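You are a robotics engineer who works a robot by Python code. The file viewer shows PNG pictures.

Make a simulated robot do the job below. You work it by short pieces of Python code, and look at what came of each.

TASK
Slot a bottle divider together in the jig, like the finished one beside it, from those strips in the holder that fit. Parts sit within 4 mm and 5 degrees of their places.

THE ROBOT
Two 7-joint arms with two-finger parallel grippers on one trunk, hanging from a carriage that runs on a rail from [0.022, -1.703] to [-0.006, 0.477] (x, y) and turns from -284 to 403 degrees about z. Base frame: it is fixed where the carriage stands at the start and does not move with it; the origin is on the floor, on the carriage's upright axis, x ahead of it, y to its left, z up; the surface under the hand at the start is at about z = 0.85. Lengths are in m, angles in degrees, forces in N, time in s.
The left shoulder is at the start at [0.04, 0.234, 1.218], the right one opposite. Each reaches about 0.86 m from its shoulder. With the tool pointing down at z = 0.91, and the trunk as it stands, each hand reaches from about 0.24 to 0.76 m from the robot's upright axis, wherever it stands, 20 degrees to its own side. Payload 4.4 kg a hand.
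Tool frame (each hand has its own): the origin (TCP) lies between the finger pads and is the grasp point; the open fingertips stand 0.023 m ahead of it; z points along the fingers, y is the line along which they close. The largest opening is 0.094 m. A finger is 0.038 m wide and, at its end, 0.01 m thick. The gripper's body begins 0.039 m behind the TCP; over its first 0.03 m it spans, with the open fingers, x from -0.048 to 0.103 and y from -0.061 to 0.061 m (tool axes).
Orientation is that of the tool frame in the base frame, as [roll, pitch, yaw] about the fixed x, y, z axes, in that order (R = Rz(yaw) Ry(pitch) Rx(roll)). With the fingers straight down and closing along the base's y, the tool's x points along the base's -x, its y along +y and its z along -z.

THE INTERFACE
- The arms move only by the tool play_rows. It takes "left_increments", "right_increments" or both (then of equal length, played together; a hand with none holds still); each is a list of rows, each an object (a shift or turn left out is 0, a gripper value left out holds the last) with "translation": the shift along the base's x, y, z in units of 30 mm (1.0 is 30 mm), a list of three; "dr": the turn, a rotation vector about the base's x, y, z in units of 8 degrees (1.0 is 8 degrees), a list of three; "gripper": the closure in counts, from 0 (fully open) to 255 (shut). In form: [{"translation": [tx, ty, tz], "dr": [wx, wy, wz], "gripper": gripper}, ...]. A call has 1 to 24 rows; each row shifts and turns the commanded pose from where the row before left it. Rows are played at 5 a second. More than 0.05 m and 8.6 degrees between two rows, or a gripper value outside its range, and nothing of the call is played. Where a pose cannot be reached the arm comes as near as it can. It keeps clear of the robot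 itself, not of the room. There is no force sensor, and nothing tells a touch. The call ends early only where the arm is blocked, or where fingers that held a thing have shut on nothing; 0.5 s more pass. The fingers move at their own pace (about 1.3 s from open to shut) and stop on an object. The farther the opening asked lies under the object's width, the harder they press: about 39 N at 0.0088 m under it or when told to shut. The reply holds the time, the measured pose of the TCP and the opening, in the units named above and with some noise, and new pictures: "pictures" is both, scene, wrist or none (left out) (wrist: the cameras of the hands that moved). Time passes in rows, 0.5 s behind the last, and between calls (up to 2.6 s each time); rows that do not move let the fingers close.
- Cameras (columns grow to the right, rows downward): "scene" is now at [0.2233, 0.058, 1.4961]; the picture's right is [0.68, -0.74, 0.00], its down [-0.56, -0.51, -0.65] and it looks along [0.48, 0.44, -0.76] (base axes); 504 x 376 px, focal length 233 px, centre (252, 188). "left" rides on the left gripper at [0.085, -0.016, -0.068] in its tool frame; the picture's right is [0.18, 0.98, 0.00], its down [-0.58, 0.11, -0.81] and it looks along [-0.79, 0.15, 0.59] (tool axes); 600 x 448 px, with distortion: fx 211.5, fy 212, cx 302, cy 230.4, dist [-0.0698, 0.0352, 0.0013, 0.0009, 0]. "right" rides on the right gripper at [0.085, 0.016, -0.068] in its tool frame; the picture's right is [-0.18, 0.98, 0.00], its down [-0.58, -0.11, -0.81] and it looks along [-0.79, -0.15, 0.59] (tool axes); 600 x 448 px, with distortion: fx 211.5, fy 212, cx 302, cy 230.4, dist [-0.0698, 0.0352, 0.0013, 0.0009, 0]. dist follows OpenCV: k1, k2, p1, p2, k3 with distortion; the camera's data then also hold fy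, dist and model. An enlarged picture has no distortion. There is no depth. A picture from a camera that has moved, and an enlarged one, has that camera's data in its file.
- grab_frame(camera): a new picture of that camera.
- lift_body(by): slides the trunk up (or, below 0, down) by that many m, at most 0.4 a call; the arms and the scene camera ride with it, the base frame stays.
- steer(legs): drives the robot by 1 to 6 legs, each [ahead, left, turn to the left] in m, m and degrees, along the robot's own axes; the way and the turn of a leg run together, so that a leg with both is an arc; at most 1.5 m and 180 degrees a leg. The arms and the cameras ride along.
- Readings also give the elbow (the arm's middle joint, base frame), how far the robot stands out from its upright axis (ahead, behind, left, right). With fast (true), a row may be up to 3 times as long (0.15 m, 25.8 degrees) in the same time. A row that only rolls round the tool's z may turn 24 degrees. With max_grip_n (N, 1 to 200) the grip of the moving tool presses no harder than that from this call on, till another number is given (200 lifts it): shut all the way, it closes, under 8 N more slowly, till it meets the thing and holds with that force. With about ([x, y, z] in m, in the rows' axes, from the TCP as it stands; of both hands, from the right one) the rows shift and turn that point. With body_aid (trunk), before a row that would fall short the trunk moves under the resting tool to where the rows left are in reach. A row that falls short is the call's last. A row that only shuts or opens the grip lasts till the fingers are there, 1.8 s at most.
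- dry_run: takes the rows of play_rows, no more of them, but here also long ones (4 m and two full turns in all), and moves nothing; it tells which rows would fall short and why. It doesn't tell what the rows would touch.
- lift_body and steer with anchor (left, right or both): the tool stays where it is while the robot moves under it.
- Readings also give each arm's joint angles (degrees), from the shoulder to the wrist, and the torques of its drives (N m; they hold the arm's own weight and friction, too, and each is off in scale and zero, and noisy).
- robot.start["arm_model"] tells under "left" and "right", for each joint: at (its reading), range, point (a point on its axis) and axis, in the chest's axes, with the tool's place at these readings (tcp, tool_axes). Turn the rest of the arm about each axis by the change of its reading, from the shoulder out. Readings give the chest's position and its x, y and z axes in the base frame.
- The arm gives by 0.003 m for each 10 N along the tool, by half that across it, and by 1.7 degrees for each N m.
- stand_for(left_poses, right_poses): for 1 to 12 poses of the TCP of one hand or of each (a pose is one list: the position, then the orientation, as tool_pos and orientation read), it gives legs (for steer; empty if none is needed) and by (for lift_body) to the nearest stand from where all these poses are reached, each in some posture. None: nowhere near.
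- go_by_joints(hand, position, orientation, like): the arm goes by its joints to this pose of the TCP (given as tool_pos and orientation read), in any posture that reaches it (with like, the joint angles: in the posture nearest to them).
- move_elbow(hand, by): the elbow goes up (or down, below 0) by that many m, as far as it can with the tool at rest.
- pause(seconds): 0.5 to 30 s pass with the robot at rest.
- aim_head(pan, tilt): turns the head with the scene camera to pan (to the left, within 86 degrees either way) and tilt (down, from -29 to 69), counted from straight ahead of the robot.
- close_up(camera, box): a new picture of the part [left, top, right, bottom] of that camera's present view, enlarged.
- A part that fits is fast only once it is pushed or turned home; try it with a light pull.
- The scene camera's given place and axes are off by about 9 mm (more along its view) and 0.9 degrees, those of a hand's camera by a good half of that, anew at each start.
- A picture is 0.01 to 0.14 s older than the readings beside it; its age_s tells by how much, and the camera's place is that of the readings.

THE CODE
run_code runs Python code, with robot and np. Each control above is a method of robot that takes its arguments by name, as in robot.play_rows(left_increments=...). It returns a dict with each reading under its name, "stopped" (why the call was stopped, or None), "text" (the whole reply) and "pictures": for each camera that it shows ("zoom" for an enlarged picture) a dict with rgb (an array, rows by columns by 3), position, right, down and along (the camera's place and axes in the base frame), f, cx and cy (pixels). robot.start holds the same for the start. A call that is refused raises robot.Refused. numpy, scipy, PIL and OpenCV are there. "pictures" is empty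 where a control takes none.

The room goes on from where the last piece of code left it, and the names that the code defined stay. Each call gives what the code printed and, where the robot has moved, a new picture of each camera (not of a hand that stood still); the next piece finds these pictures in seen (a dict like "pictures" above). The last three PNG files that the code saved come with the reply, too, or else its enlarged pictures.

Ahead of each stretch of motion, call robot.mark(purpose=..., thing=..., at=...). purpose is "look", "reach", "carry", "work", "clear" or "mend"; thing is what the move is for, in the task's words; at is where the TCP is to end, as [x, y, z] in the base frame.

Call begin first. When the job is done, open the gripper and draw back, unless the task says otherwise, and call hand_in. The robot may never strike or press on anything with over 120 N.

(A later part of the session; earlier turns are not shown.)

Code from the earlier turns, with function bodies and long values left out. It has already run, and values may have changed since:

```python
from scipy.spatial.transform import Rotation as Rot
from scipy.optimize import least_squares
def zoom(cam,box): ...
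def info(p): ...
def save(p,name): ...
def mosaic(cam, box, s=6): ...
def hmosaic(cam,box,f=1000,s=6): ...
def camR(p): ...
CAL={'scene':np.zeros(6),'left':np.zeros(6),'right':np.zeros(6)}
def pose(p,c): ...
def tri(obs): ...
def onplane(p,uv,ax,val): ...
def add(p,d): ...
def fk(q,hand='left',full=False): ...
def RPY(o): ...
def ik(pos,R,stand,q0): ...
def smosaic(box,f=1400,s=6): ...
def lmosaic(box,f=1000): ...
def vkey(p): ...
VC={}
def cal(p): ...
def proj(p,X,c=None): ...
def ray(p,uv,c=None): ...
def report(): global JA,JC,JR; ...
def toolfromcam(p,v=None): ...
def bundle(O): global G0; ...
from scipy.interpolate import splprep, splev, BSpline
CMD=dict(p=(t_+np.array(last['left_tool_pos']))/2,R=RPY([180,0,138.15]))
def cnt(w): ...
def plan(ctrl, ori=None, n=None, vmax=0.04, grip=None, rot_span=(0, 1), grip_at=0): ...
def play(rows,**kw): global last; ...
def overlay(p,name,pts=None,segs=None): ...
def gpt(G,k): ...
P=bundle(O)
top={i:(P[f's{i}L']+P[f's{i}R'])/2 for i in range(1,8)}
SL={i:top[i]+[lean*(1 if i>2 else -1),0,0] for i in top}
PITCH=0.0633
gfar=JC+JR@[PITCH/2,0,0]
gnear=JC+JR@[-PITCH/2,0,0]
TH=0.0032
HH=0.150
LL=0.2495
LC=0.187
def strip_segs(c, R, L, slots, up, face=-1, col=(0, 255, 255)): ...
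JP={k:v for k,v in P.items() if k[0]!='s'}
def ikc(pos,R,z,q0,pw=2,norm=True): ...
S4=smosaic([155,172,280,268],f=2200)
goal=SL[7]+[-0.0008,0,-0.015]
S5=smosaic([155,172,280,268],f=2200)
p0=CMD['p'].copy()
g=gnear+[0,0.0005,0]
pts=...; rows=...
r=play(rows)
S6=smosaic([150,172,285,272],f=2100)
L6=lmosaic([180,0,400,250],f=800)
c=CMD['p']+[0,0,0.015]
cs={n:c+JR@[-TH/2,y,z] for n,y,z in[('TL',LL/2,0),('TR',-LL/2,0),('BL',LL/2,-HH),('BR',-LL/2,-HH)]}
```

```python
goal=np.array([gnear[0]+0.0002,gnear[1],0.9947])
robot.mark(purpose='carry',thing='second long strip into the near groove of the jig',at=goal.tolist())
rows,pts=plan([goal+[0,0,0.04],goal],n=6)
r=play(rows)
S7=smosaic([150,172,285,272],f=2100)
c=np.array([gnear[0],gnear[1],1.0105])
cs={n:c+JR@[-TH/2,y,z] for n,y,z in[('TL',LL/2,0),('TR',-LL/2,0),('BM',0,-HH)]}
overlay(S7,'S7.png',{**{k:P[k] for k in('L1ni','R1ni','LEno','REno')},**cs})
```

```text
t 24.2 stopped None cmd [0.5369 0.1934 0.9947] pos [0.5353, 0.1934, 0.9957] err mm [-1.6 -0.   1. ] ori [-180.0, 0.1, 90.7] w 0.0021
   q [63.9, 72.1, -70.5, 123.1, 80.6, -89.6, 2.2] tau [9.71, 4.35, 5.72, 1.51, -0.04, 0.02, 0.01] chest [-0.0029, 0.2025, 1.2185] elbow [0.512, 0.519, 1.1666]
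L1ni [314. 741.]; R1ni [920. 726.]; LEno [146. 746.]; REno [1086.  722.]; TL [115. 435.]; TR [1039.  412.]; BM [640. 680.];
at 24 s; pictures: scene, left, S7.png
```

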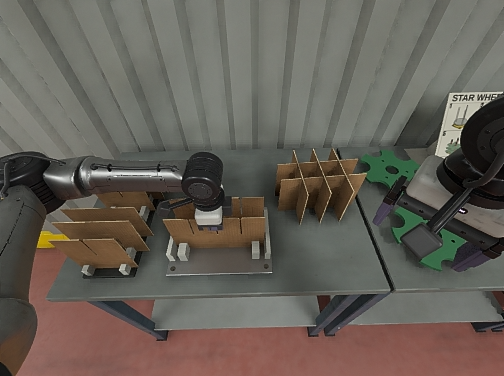

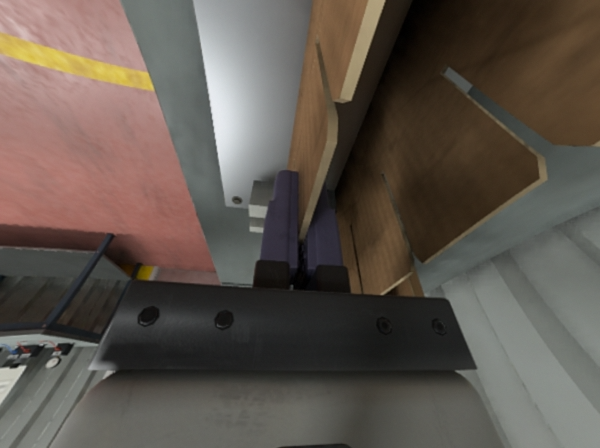

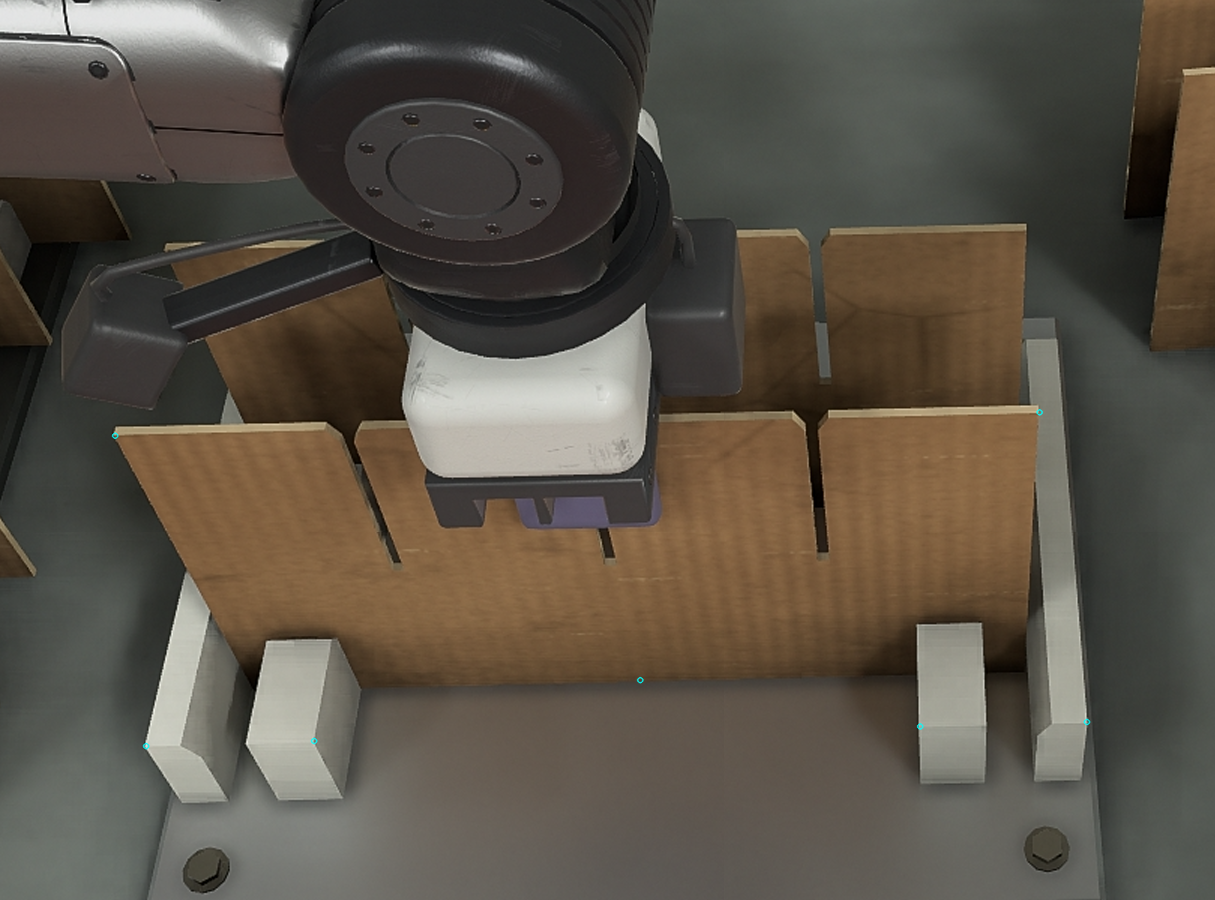

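```python
def release(thing):
    p0=CMD['p'].copy()
    robot.mark(purpose='clear',thing=thing,at=[p0[0],p0[1],1.055])
    rows,pts=plan([[p0[0],p0[1],1.055]],n=3)
    r=play([{'gripper':cnt(0.028)}]+rows); assert not r['stopped']
def fetch(i,thing,n=None):
    p0=CMD['p'].copy();goal=SL[i]+[-0.0004,0,-0.015];mx=(top[i][0]+SL[i][0])/2
    robot.mark(purpose='reach',thing=thing,at=goal.tolist())
    d=goal-p0
    rows,pts=plan([[p0[0]+0.06*d[0],p0[1]+0.06*d[1],1.095],[mx,goal[1],1.10],[mx,goal[1],1.035],goal],ori=[180,0,90.77],vmax=0.042,n=n,rot_span=(0,0.8))
    print(len(rows),max(np.linalg.norm(x['dr']) for x in rows))
    return play(rows+[{'gripper':255}])
release('second long strip in the jig')
r=fetch(3,'first cross strip in the holder')
S8=smosaic([150,182,285,272],f=2400)
cs={}
for nm,g in(('n',gnear),('f',gfar)):
    c=np.array([g[0],g[1],1.0105])
    cs.update({nm+n:c+JR@[-TH/2,y,z] for n,y,z in[('TL',LL/2,0),('TR',-LL/2,0),('s+',PITCH,0),('s0',0,0),('s-',-PITCH,0),('b+',PITCH,-.075),('b0',0,-.075),('b-',-PITCH,-.075)]})
overlay(S8,'S8.png',{**{k:P[k] for k in('L1ni','R1ni','LEno','REno')},**cs})
L8=lmosaic([180,0,400,250],f=800)
t_,R_=toolfromcam(L8);print(t_)
overlay(L8,'L8.png',{},strip_segs(t_+[0,0,0.015],JR,LC,[-PITCH/2,PITCH/2],False))
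```

```text
t 26.1 stopped None cmd [0.5369 0.1934 1.055 ] pos [0.5362, 0.1914, 1.0536] err mm [-0.7 -2.  -1.4] ori [-180.0, 0.1, 90.7] w 0.0279
   q [71.2, 72.3, -68.4, 124.1, 87.4, -95.9, 3.1] tau [10.82, 3.42, 6.3, 1.14, -0.06, -0.11, 0.12] chest [-0.003, 0.2026, 1.2184] elbow [0.5205, 0.5171, 1.1806]
13 1.4692616710905466e-16
t 30.0 stopped None cmd [0.576  0.4943 0.9956] pos [0.5769, 0.4926, 0.9948] err mm [ 0.9 -1.7 -0.8] ori [-180.0, 0.1, 90.7] w 0.0015
   q [69.0, 113.4, -87.7, 116.7, 90.0, -71.0, -44.1] tau [0.73, 6.06, 6.48, 0.27, -0.05, -0.04, 0.03] chest [-0.0027, 0.2026, 1.2181] elbow [0.3374, 0.6901, 1.2622]
L1ni [359. 744.]; R1ni [1051.  728.]; LEno [168. 750.]; REno [1242.  723.]; nTL [132. 396.]; nTR [1188.  369.]; ns+ [393. 389.]; ns0 [661. 383.]; ns- [928. 376.]; nb+ [456. 548.]; nb0 [699. 542.]; nb- [943. 536.]; fTL [189. 185.]; fTR [1173.  160.]; fs+ [432. 178.]; fs0 [682. 172.]; fs- [931. 166.]; fb+ [488. 345.]; fb0 [716. 340.]; fb- [944. 334.]; 
[0.5777 0.4926 0.9958]
at 30 s; pictures: scene, left, S8.png, L8.png
```

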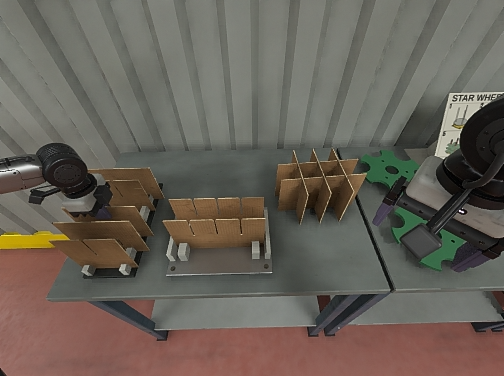

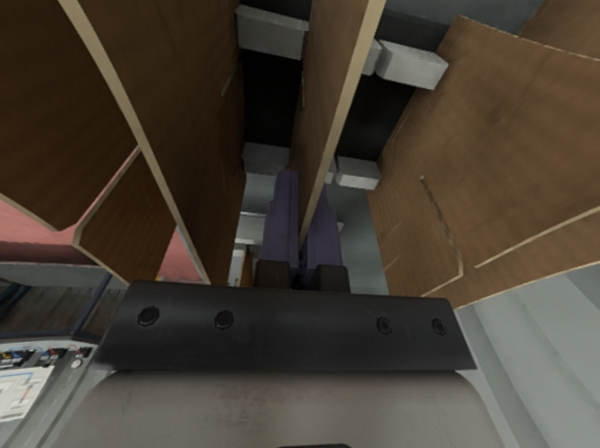

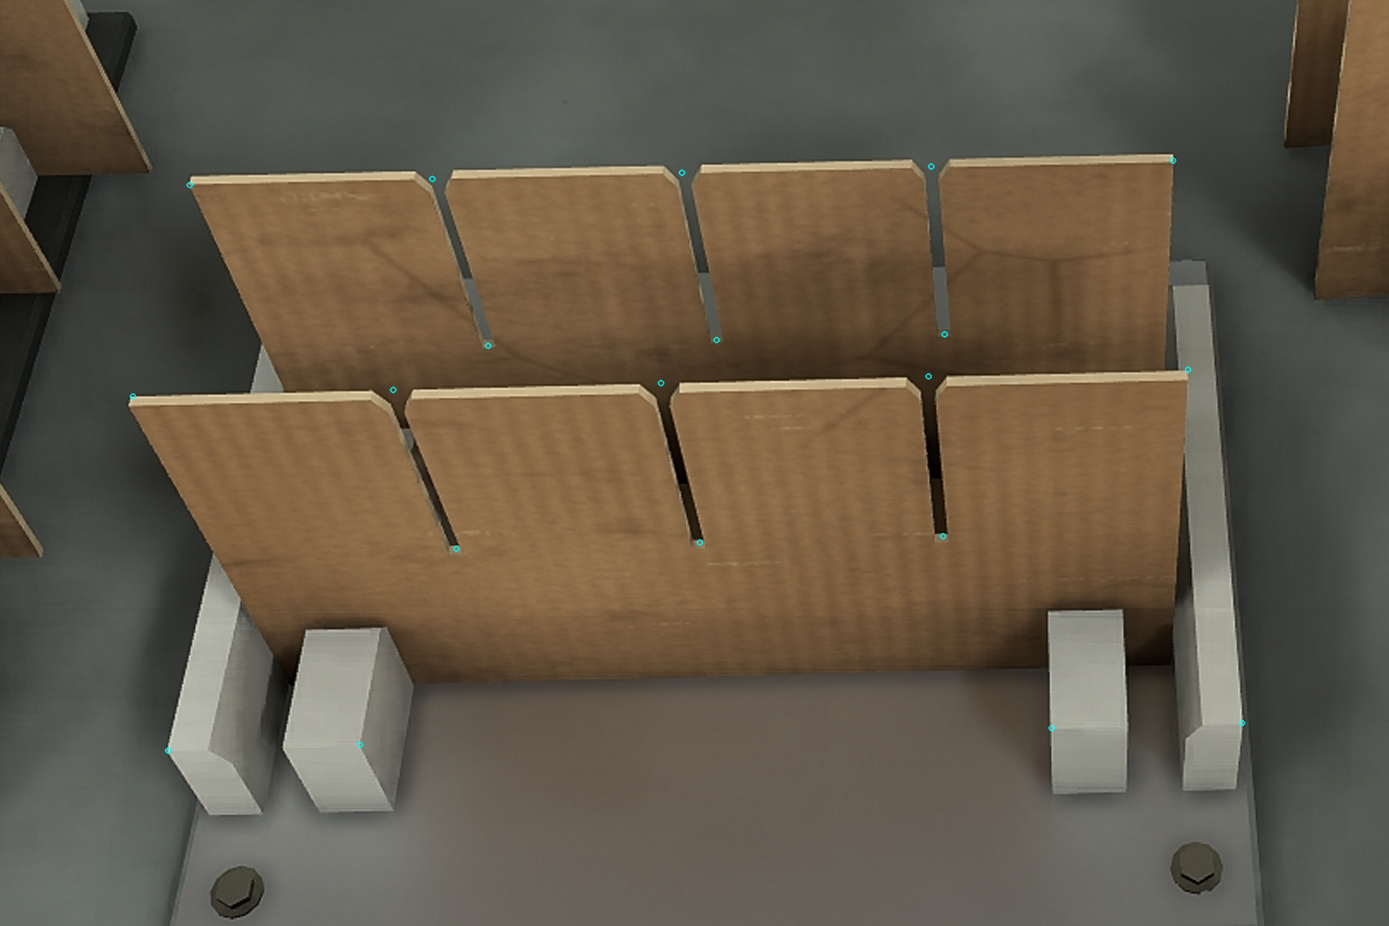

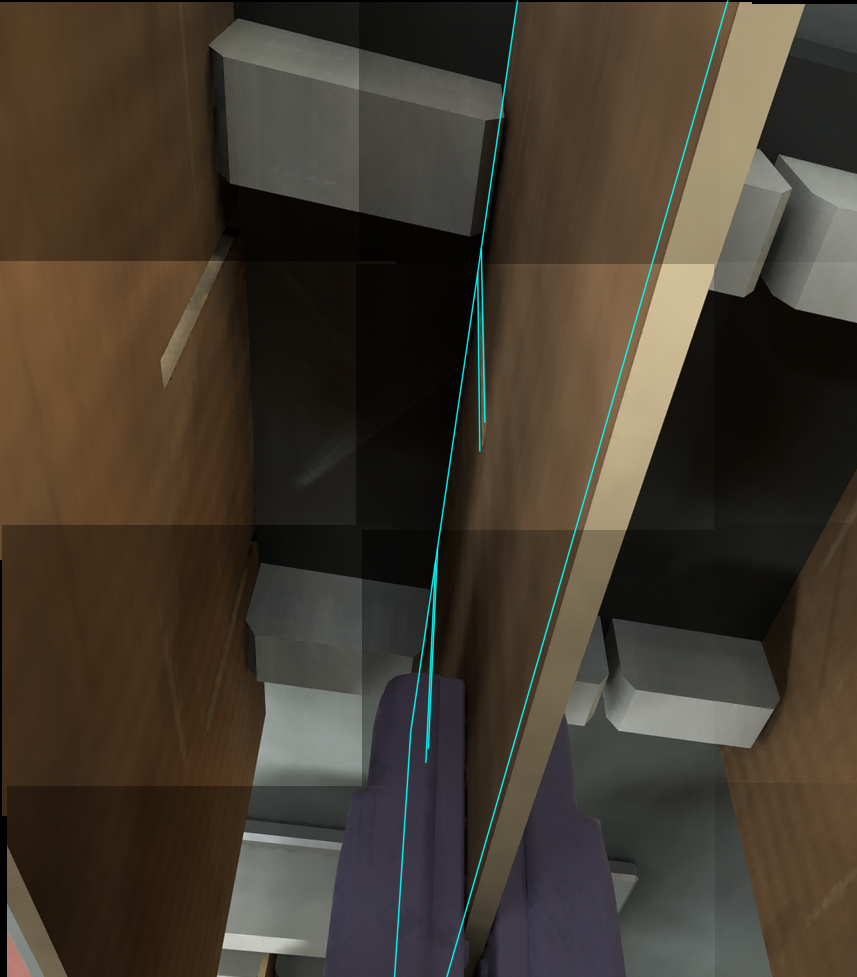

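```python
def carry_cross(g,thing,hz=1.156):
    p0=CMD['p'].copy()
    robot.mark(purpose='carry',thing=thing,at=[g[0],g[1],0.9956])
    C=np.array([p0,p0+[0,0,0.11],[p0[0],p0[1]-0.01,1.195],[g[0],g[1],1.195],[g[0],g[1],hz]])
    kn=np.r_[0,0,np.linspace(0,1,len(C)-1),1,1];X=BSpline(kn,C,2)(np.linspace(0,1,1500))
    s=np.r_[0,np.cumsum(np.linalg.norm(np.diff(X,axis=0),axis=1))]
    s0=s[np.argmax(X[:,2]>1.165)];u=np.clip((s-s0)/(s[-1]-0.008-s0),0,1);a=0.5*u+0.5*(3*u*u-2*u**3)
    w=Rot.from_matrix(RPY([180,0,180+JA])@CMD['R'].T).as_rotvec(degrees=True)
    cost=np.r_[0,np.cumsum(np.hypot(np.diff(s)/0.046,np.diff(a)*np.linalg.norm(w)/9))]
    n=19;uu=(np.arange(n)+.5)/n;v=np.minimum(1,np.minimum(uu,1-uu)/0.17);f=np.r_[0,np.cumsum(v)]/v.sum()*cost[-1]
    pts=np.c_[[np.interp(f,cost,X[:,i]) for i in range(3)]].T;aa=np.interp(f,cost,a)
    rows=[{'translation':((pts[i+1]-pts[i])/0.03).tolist(),'dr':(w*(aa[i+1]-aa[i])/8).tolist()} for i in range(n)]
    print('max step',np.linalg.norm(np.diff(pts,axis=0),axis=1).max(),np.diff(aa).max()*np.linalg.norm(w))
    return play(rows)
XS={k:JC+JR@[0,k*PITCH,0] for k in(-1,0,1)}
r=carry_cross(XS[1]+[0,0.0003,0],'first cross strip to the left slots of the long strips')
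S9=smosaic([140,165,280,270],f=2100)
L9=lmosaic([180,0,420,250],f=900)
t_,R_=toolfromcam(L9);print(t_,Rot.from_matrix(R_).as_euler('xyz',degrees=True))
save(S9,'S9.png');save(L9,'L9.png')
```

```text
max step 0.04440836942914523 8.003378223941356
t 34.2 stopped None cmd [0.5675 0.2574 1.156 ] pos [0.5668, 0.2566, 1.1534] err mm [-0.7 -0.8 -2.6] ori [-180.0, 0.1, -179.3] w 0.0016
   q [68.1, 78.6, -47.8, 119.9, 96.7, -110.0, 83.5] tau [9.47, 5.19, 6.14, 0.39, -0.06, 0.09, 0.05] chest [-0.0028, 0.2027, 1.2176] elbow [0.4968, 0.5528, 1.1992]
[0.567  0.2562 1.1553] [ 179.9376    0.1274 -179.2711]
at 34 s; pictures: scene, left, S9.png, L9.png
```

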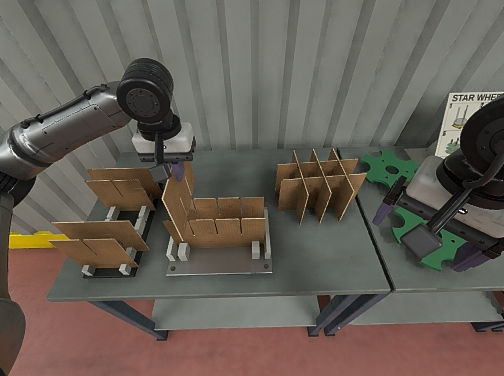

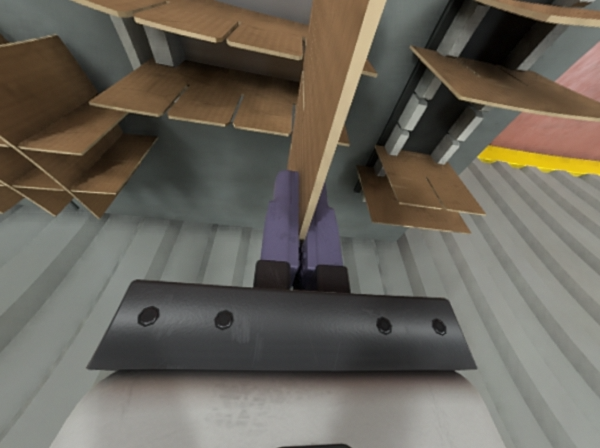

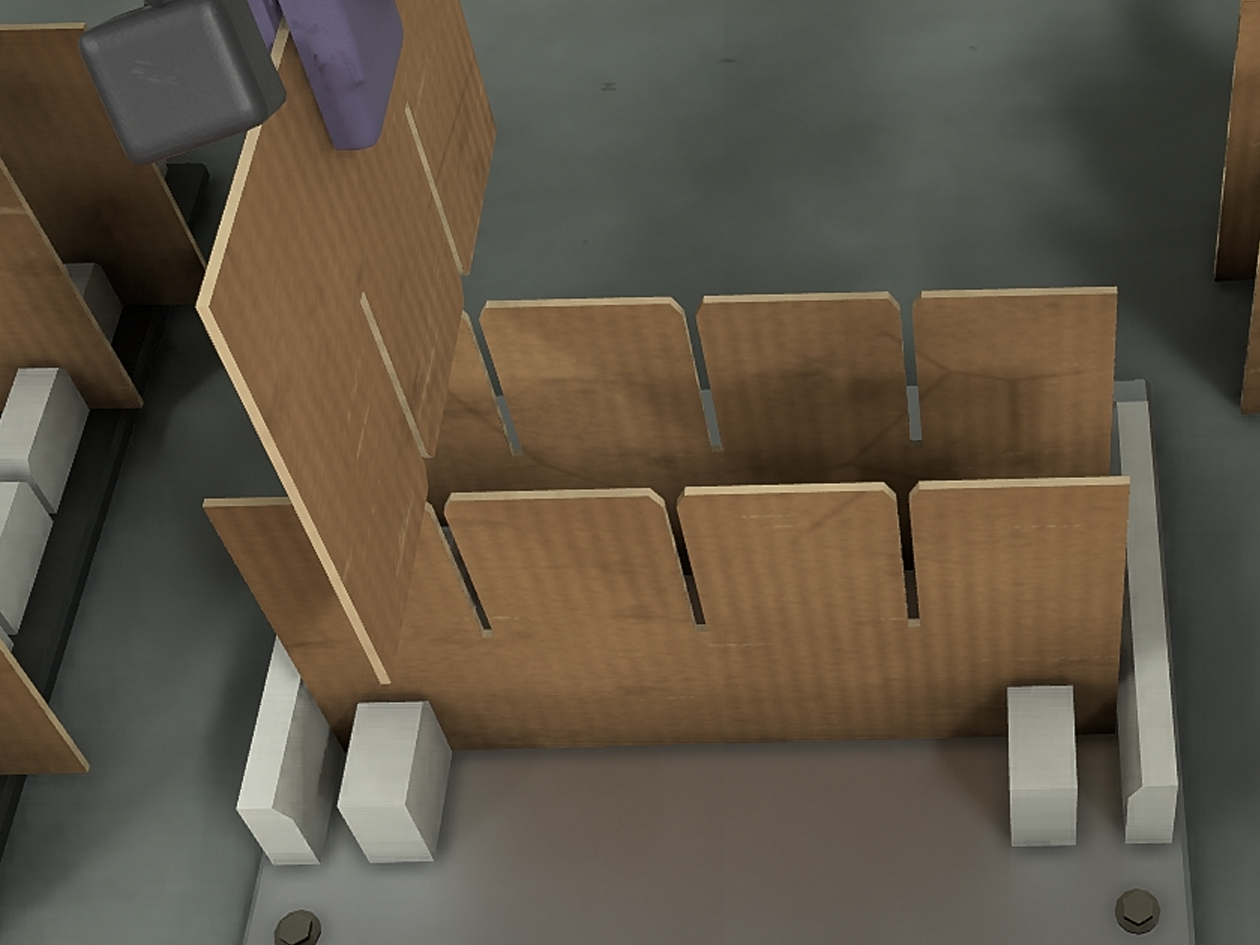

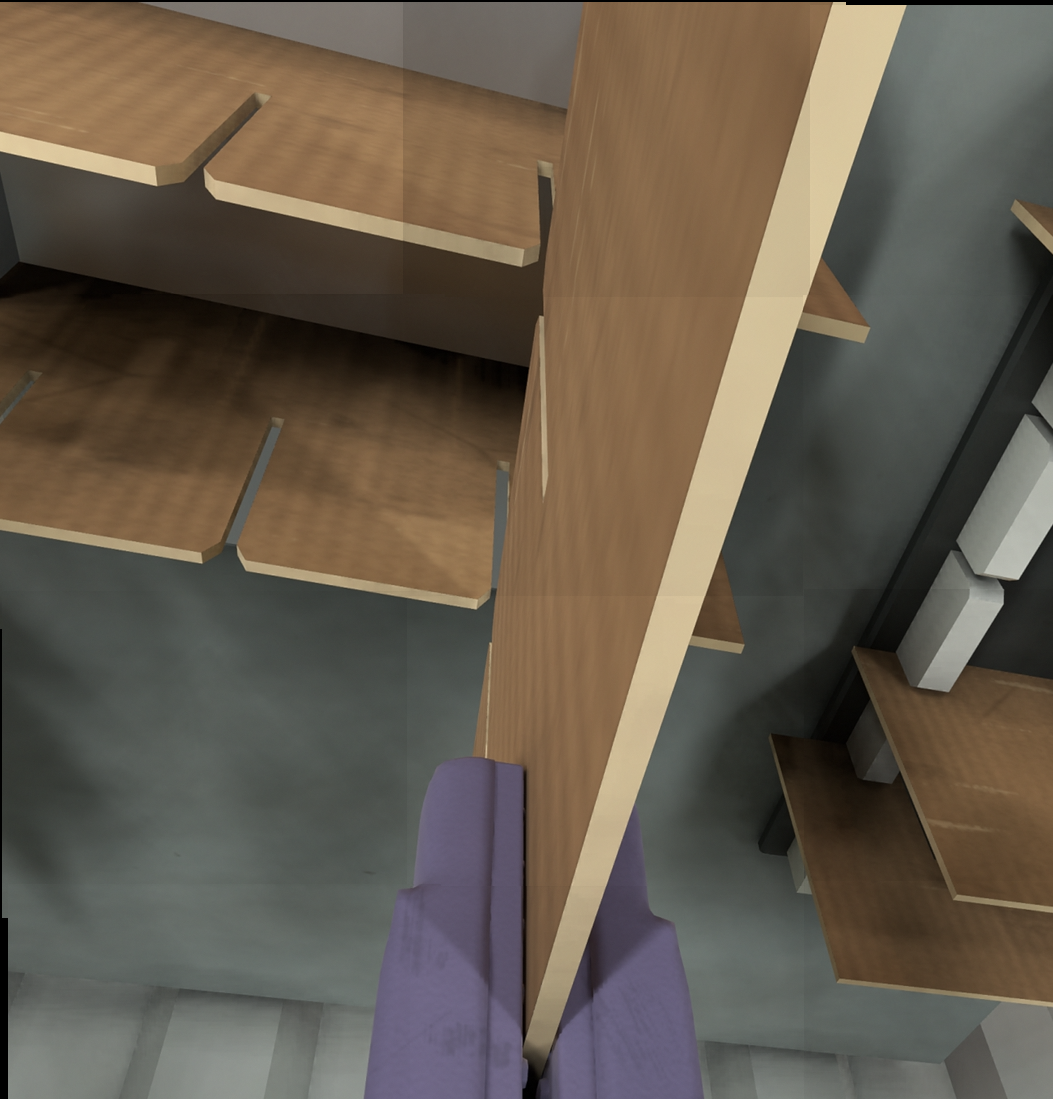

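```python
from matplotlib.path import Path as MPath
```

```text
Traceback (most recent call last):
  File "code26", line 2, in <module>
    from matplotlib.path import Path as MPath
ModuleNotFoundError: No module named 'matplotlib'
at 34 s; pictures: none, as the robot has not moved
```

```python
SH=dict(th=.0032,sw=.004,mw=.0098,p=.0633,ll=.2495,lc=.1865,h=.150)
RC=RPY([0,0,JA+90])  # cross strip: local x = +y, local y = -x (toward the robot)
def loc(sh,kind,name,face):
    L=sh['ll'] if kind=='l' else sh['lc'];x=face*sh['th']/2
    if name[0] in 'TB': return np.array([x,name[1]*L/2,0 if name[0]=='T' else -sh['h']])
    if name[0]=='m': return np.array([x,name[1]*sh['p']+name[2]*sh['mw']/2,0 if kind=='l' else -sh['h']])
    if name[0]=='e': return np.array([x,name[1]*sh['p']+name[2]*sh['sw']/2,-sh['h']/2])
def spose(s,d): return s['c']+d[:3],Rot.from_rotvec(d[3:]).as_matrix()@s['R']
ST={'n':dict(kind='l',c=np.array([gnear[0]-.003,gnear[1],1.0105]),R=RPY([0,-1.2,JA])),'f':dict(kind='l',c=np.array([gfar[0],gfar[1],1.0105]),R=JR),'a':dict(kind='c',c=t_+[-.0017,0,.015],R=RC)}
obs=[(S9,'a',('T',1),-1,(209,306)),(S9,'a',('T',1),1,(196,306)),(S9,'a',('B',1),-1,(391,684)),(S9,'a',('B',1),1,(380,685)),(S9,'a',('B',-1),-1,(496,137)),(S9,'a',('e',.5,-1),-1,(365,293)),(S9,'a',('m',.5,-1),-1,(433,456)),(S9,'a',('e',-.5,-1),-1,(409,103)),(S9,'a',('m',-.5,-1),-1,(469,273)),
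(L9,'a',('m',.5,-1),-1,(539,317)),(L9,'a',('e',.5,-1),-1,(544,497)),(L9,'a',('m',-.5,-1),-1,(489,643)),
(L9,'n',('m',1,-1),-1,(525,249)),(L9,'n',('m',1,-1),1,(522,266)),(L9,'n',('m',0,-1),-1,(156,166)),(L9,'n',('m',0,-1),1,(157,185)),(L9,'n',('m',0,1),-1,(215,179)),(L9,'n',('m',0,1),1,(216,199)),(L9,'n',('T',1),-1,(870,327)),(L9,'n',('T',1),1,(864,342)),
(L9,'f',('m',1,-1),-1,(477,599)),(L9,'f',('m',1,-1),1,(476,608)),(L9,'f',('m',0,-1),-1,(202,552)),(L9,'f',('m',0,-1),1,(202,562)),(L9,'f',('m',0,1),-1,(245,560)),(L9,'f',('T',1),-1,(744,645)),(L9,'f',('T',1),1,(741,653)),
(S9,'n',('T',1),-1,(203,506)),(S9,'n',('T',-1),-1,(1130,485)),(S9,'n',('m',1,-1),-1,(452,501)),(S9,'n',('m',0,1),-1,(648,497)),(S9,'n',('m',0,-1),-1,(685,496)),(S9,'n',('m',-1,1),-1,(882,491)),(S9,'n',('m',-1,-1),-1,(919,490)),
(S9,'f',('T',-1),-1,(1117,294)),(S9,'f',('m',1,-1),-1,(486,308)),(S9,'f',('m',0,1),-1,(671,304)),(S9,'f',('m',0,-1),-1,(705,303)),(S9,'f',('m',-1,1),-1,(889,299)),(S9,'f',('m',-1,-1),-1,(922,298))]
def ptfit(obs,ks):
    views=list({vkey(o[0]) for o in obs});sk=list(SH);n1=6*len(ks);n2=n1+6*len(views)
    def res(x):
        sh={k:SH[k]+x[n2+i] for i,k in enumerate(sk)};r=[]
        for p,s,nm,fc,uv in obs:
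            c,R=spose(ST[s],x[6*ks.index(s):][:6]);v=x[n1+6*views.index(vkey(p)):][:6]
            r.append(proj(p,c+R@loc(sh,ST[s]['kind'],nm,fc),CAL[p['cam']]+v)[0]-np.array(uv)-.5)
        r.append(x[:n1]/np.tile([.003,.003,.0007,.005,.005,.005],len(ks)));r.append(x[n1:n2]/np.tile([.0006]*3+[.0012]*3,len(views)));r.append(x[n2:]/.0007)
        return np.concatenate(r)
    s=least_squares(res,np.zeros(n2+len(sk)),x_scale=.001,loss='soft_l1');x=s.x
    for i,k in enumerate(ks): ST[k]['c'],ST[k]['R']=spose(ST[k],x[6*i:6*i+6])
    for i,k in enumerate(views): VC[k]=x[n1+6*i:][:6]
    for i,k in enumerate(sk): SH[k]+=x[n2+i]
    print('rms',np.sqrt(np.mean(s.fun**2)),{k:round(v*1000,2) for k,v in SH.items()})
def gaps(k,slot):
    for l,s in(('n',.5),('f',-.5)):
        for nm in 'me':
            A=ST[k]['c']+ST[k]['R']@loc(SH,'c',(nm,s,0),0);B=ST[l]['c']+ST[l]['R']@loc(SH,'l',(nm,slot,0),0)
            print(l,nm,'long',B,'cross',A,'need mm',np.round((B-A)*1000,1))
def show():
    for k,s in ST.items():
        R0=JR if s['kind']=='l' else RC
        print(k,'top centre in jig frame mm',np.round((s['c']-[JC[0],JC[1],1.0105])@JR*1000,1),'tilt deg',np.round(Rot.from_matrix(s['R']@R0.T).as_rotvec(degrees=True),2))
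ptfit(obs,['n','f','a']);show();gaps('a',1)
```

```text
rms 0.8895502343136608 {'th': np.float64(2.46), 'sw': np.float64(3.64), 'mw': np.float64(9.77), 'p': np.float64(63.13), 'll': np.float64(249.48), 'lc': np.float64(186.39), 'h': np.float64(150.02)}
n top centre in jig frame mm [-34.9  -0.1   0.2] tilt deg [ 0.05 -1.2  -0.08]
f top centre in jig frame mm [31.1 -0.5  0.1] tilt deg [ 0.18  0.01 -0.09]
a top centre in jig frame mm [ -2.2  62.5 160.4] tilt deg [ 0.08  0.19 -0.16]
n m long [0.5327 0.2564 1.0107] cross [0.5333 0.2561 1.021 ] need mm [ -0.5   0.2 -10.2]
n e long [0.5343 0.2564 0.9357] cross [0.5335 0.256  1.096 ] need mm [   0.8    0.4 -160.3]
f m long [0.5987 0.2569 1.0108] cross [0.5964 0.2568 1.0207] need mm [  2.4   0.1 -10. ]
f e long [0.5987 0.2571 0.9358] cross [0.5966 0.2567 1.0958] need mm [   2.1    0.4 -160. ]
at 34 s; pictures: none, as the robot has not moved
```

```python
p0=CMD['p'].copy();home=p0+[0.0016,0.0003,-0.1602]
robot.mark(purpose='carry',thing='first cross strip into the left slots',at=home.tolist())
def zrows(dzs,dxy=(0,0),nxy=2):
    return [{'translation':[dxy[0]/nxy/0.03*(i<nxy),dxy[1]/nxy/0.03*(i<nxy),-dz/30]} for i,dz in enumerate(dzs)]
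r=play(zrows([4,12,20,22,16,9,6,6],(0.0014,0.0003)))
S10=smosaic([140,165,280,270],f=2100);save(S10,'S10.png')
```

```text
t 36.2 stopped None cmd [0.5689 0.2577 1.061 ] pos [0.569, 0.2576, 1.0598] err mm [ 0.1 -0.1 -1.2] ori [-180.0, 0.1, -179.3] w 0.0016
   q [56.9, 81.7, -53.3, 122.1, 88.2, -95.7, 81.4] tau [8.94, 7.63, 6.38, 1.16, -0.06, 0.07, 0.01] chest [-0.0027, 0.2025, 1.2176] elbow [0.4846, 0.5745, 1.1923]
at 36 s; pictures: scene, left, S10.png
```

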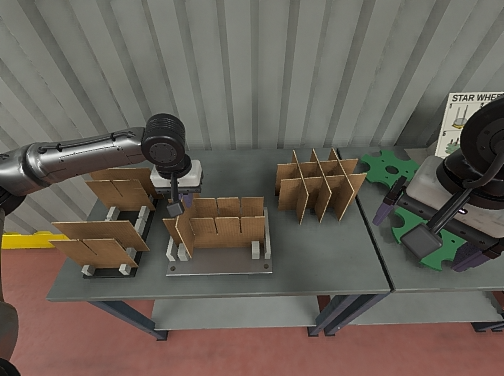

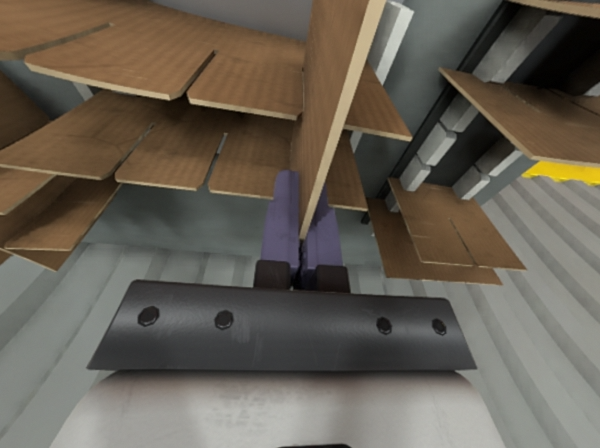

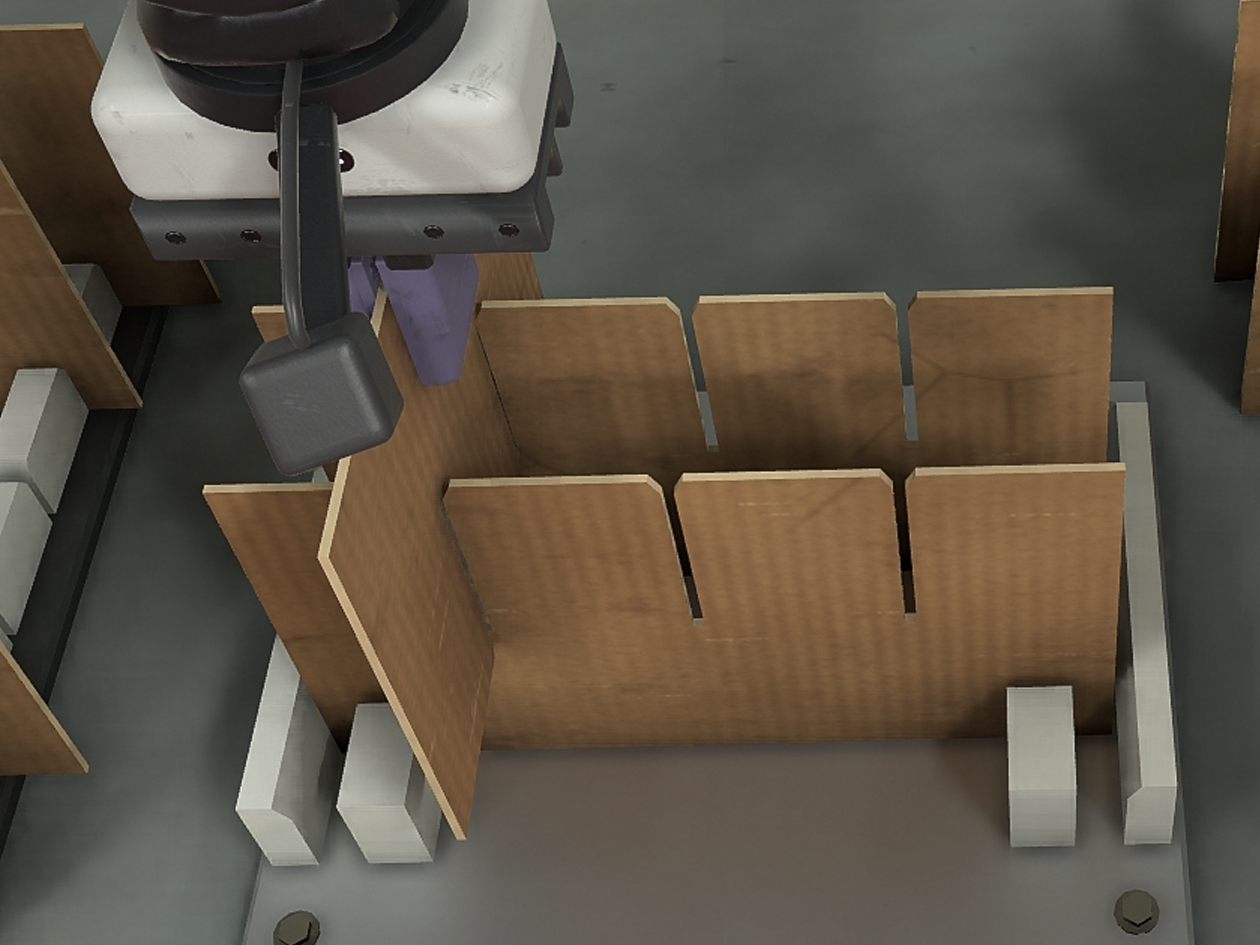

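```python
robot.mark(purpose='work',thing='push the first cross strip home',at=(CMD['p']+[-.0005,-.0007,-.0675]).tolist())
r=play(zrows([6,14,18,15,9,4,1.5],(-0.0005,-0.0007),3))
S11=smosaic([140,165,280,270],f=2100);save(S11,'S11.png')
L11=lmosaic([180,60,440,290],f=900);save(L11,'L11.png');print(toolfromcam(L11)[0])
```

```text
t 37.7 stopped None cmd [0.5684 0.257  0.9935] pos [0.5671, 0.2569, 0.995] err mm [-1.3 -0.1  1.5] ori [-179.9, 0.2, -179.3] w 0.0016
   q [50.1, 81.1, -57.2, 121.5, 81.5, -87.1, 81.4] tau [6.24, 8.02, 4.67, 0.26, -0.26, 0.27, 0.01] chest [-0.0025, 0.2027, 1.2178] elbow [0.4835, 0.5729, 1.1778]
[0.5678 0.2571 0.9954]
at 38 s; pictures: scene, left, S11.png, L11.png
```

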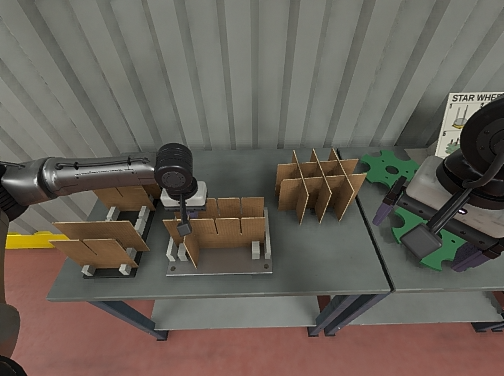

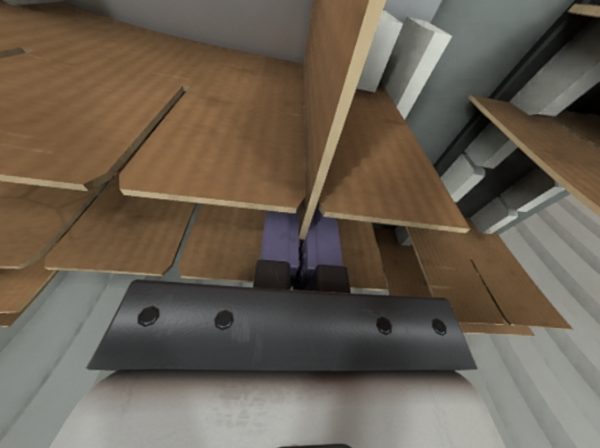

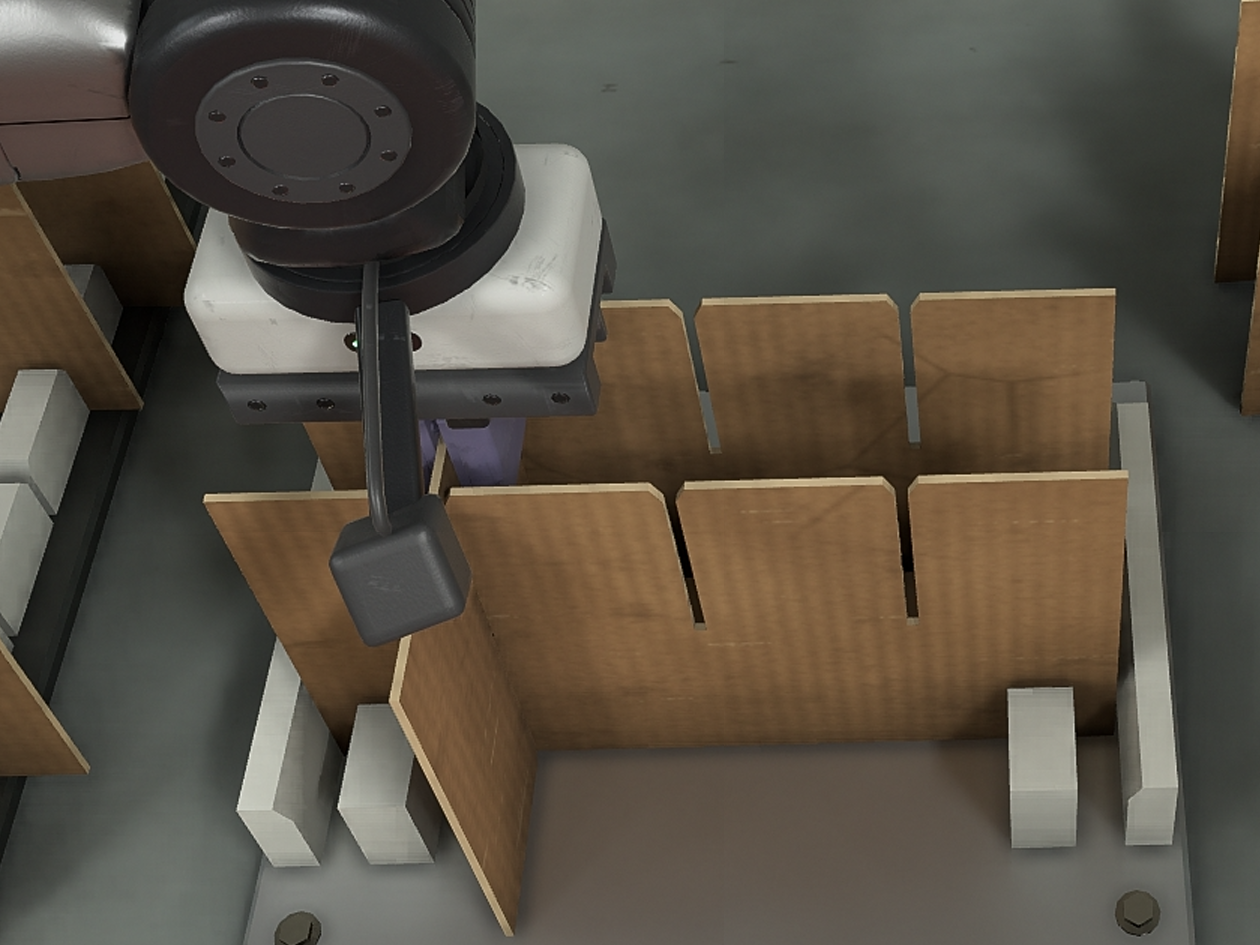

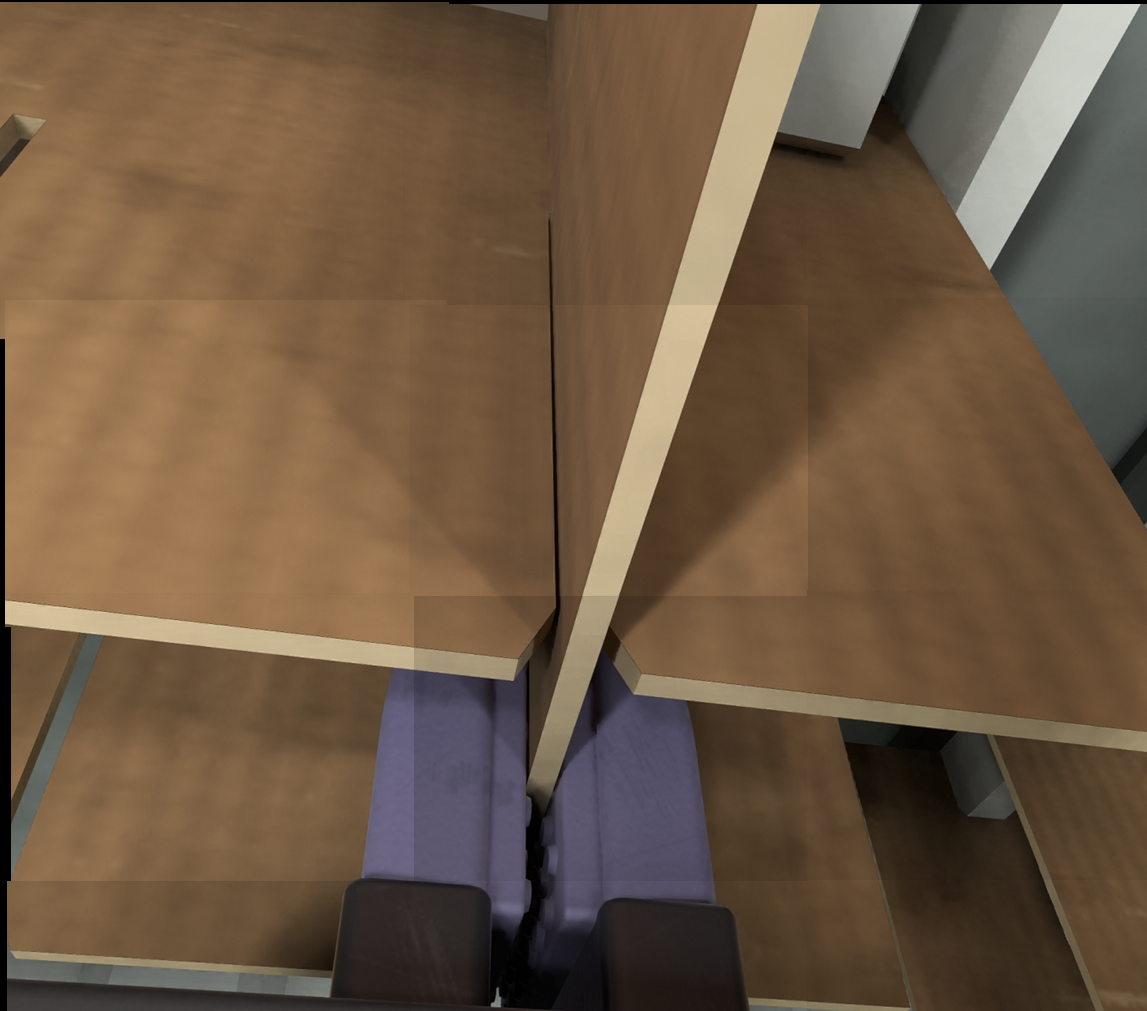

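```python
release('first cross strip in the jig')
r=fetch(2,'second cross strip in the holder',n=18)
assert not r['stopped'] and 0.0008<r['left_gripper_width']<0.004
Lg=zoom('left',[180,0,420,180]);Lg['cam']='left';tg,Rg=toolfromcam(Lg);tg=(tg+np.array(r['left_tool_pos']))/2
off=SL[2][1]-tg[1];print('grasp',tg,'offset along strip',off)
save(Lg,'Lg.png')
```

```text
t 39.6 stopped None cmd [0.5684 0.257  1.055 ] pos [0.568, 0.2579, 1.0541] err mm [-0.4  0.9 -0.9] ori [-179.9, 0.2, -179.3] w 0.0278
   q [55.2, 81.6, -52.5, 122.2, 87.4, -95.0, 81.4] tau [9.46, 7.72, 6.51, 1.02, 0.02, -0.13, 0.12] chest [-0.0028, 0.2026, 1.2176] elbow [0.4855, 0.5728, 1.1877]
18 1.0368622534969711
t 44.4 stopped None cmd [0.5278 0.4941 0.9955] pos [0.5252, 0.4944, 0.9939] err mm [-2.6  0.3 -1.6] ori [179.7, -0.1, 90.7] w 0.0021
   q [60.3, 119.7, -85.4, 126.0, 88.9, -64.1, -40.2] tau [-0.47, 8.39, 5.08, 1.16, 0.1, -0.33, 0.11] chest [-0.0026, 0.2026, 1.2181] elbow [0.3083, 0.6945, 1.3018]
grasp [0.5257 0.4948 0.9947] offset along strip -0.0007091032932106667
at 44 s; pictures: scene, left, Lg.png
```

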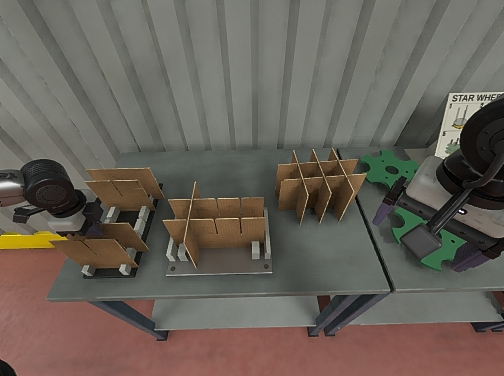

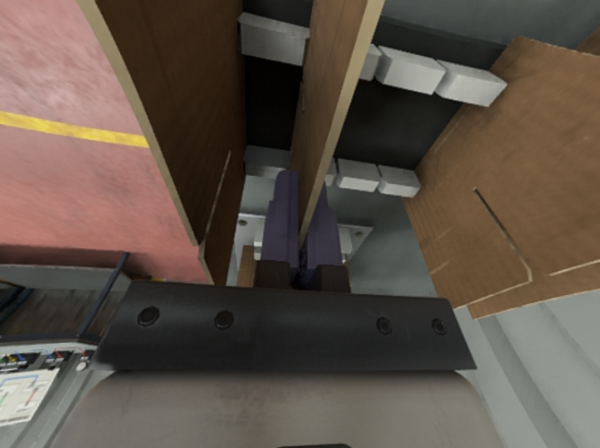

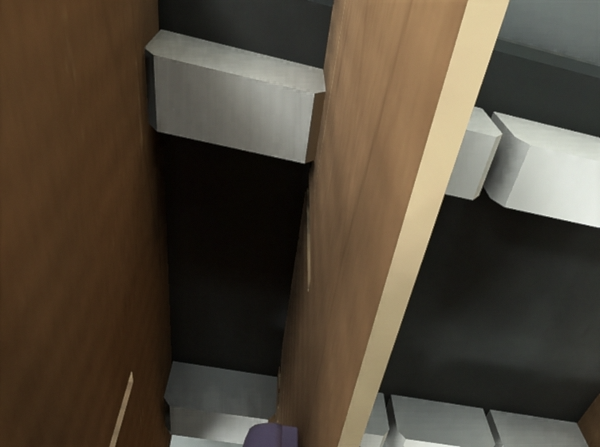

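```python
r=carry_cross(XS[0]+[off,0,0],'second cross strip to the middle slots of the long strips',hz=1.155)
S12=smosaic([150,160,280,276],f=2100)
L12=lmosaic([180,0,420,250],f=900)
t_,R_=toolfromcam(L12);print(t_,Rot.from_matrix(R_).as_euler('xyz',degrees=True))
save(S12,'S12.png');save(L12,'L12.png')
```

```text
max step 0.04651020434555175 8.037268817661579
t 48.6 stopped None cmd [0.5676 0.1938 1.155 ] pos [0.5663, 0.1937, 1.155] err mm [-1.3 -0.1  0. ] ori [179.9, -0.2, -179.2] w 0.0019
   q [80.7, 69.4, -61.5, 116.0, 96.1, -109.3, 89.4] tau [12.19, 2.42, 6.59, 0.53, -0.02, -0.07, 0.05] chest [-0.0023, 0.2034, 1.217] elbow [0.5285, 0.4984, 1.2073]
[0.5664 0.1945 1.1556] [ 179.8698   -0.0475 -179.2382]
at 49 s; pictures: scene, left, S12.png, L12.png
```

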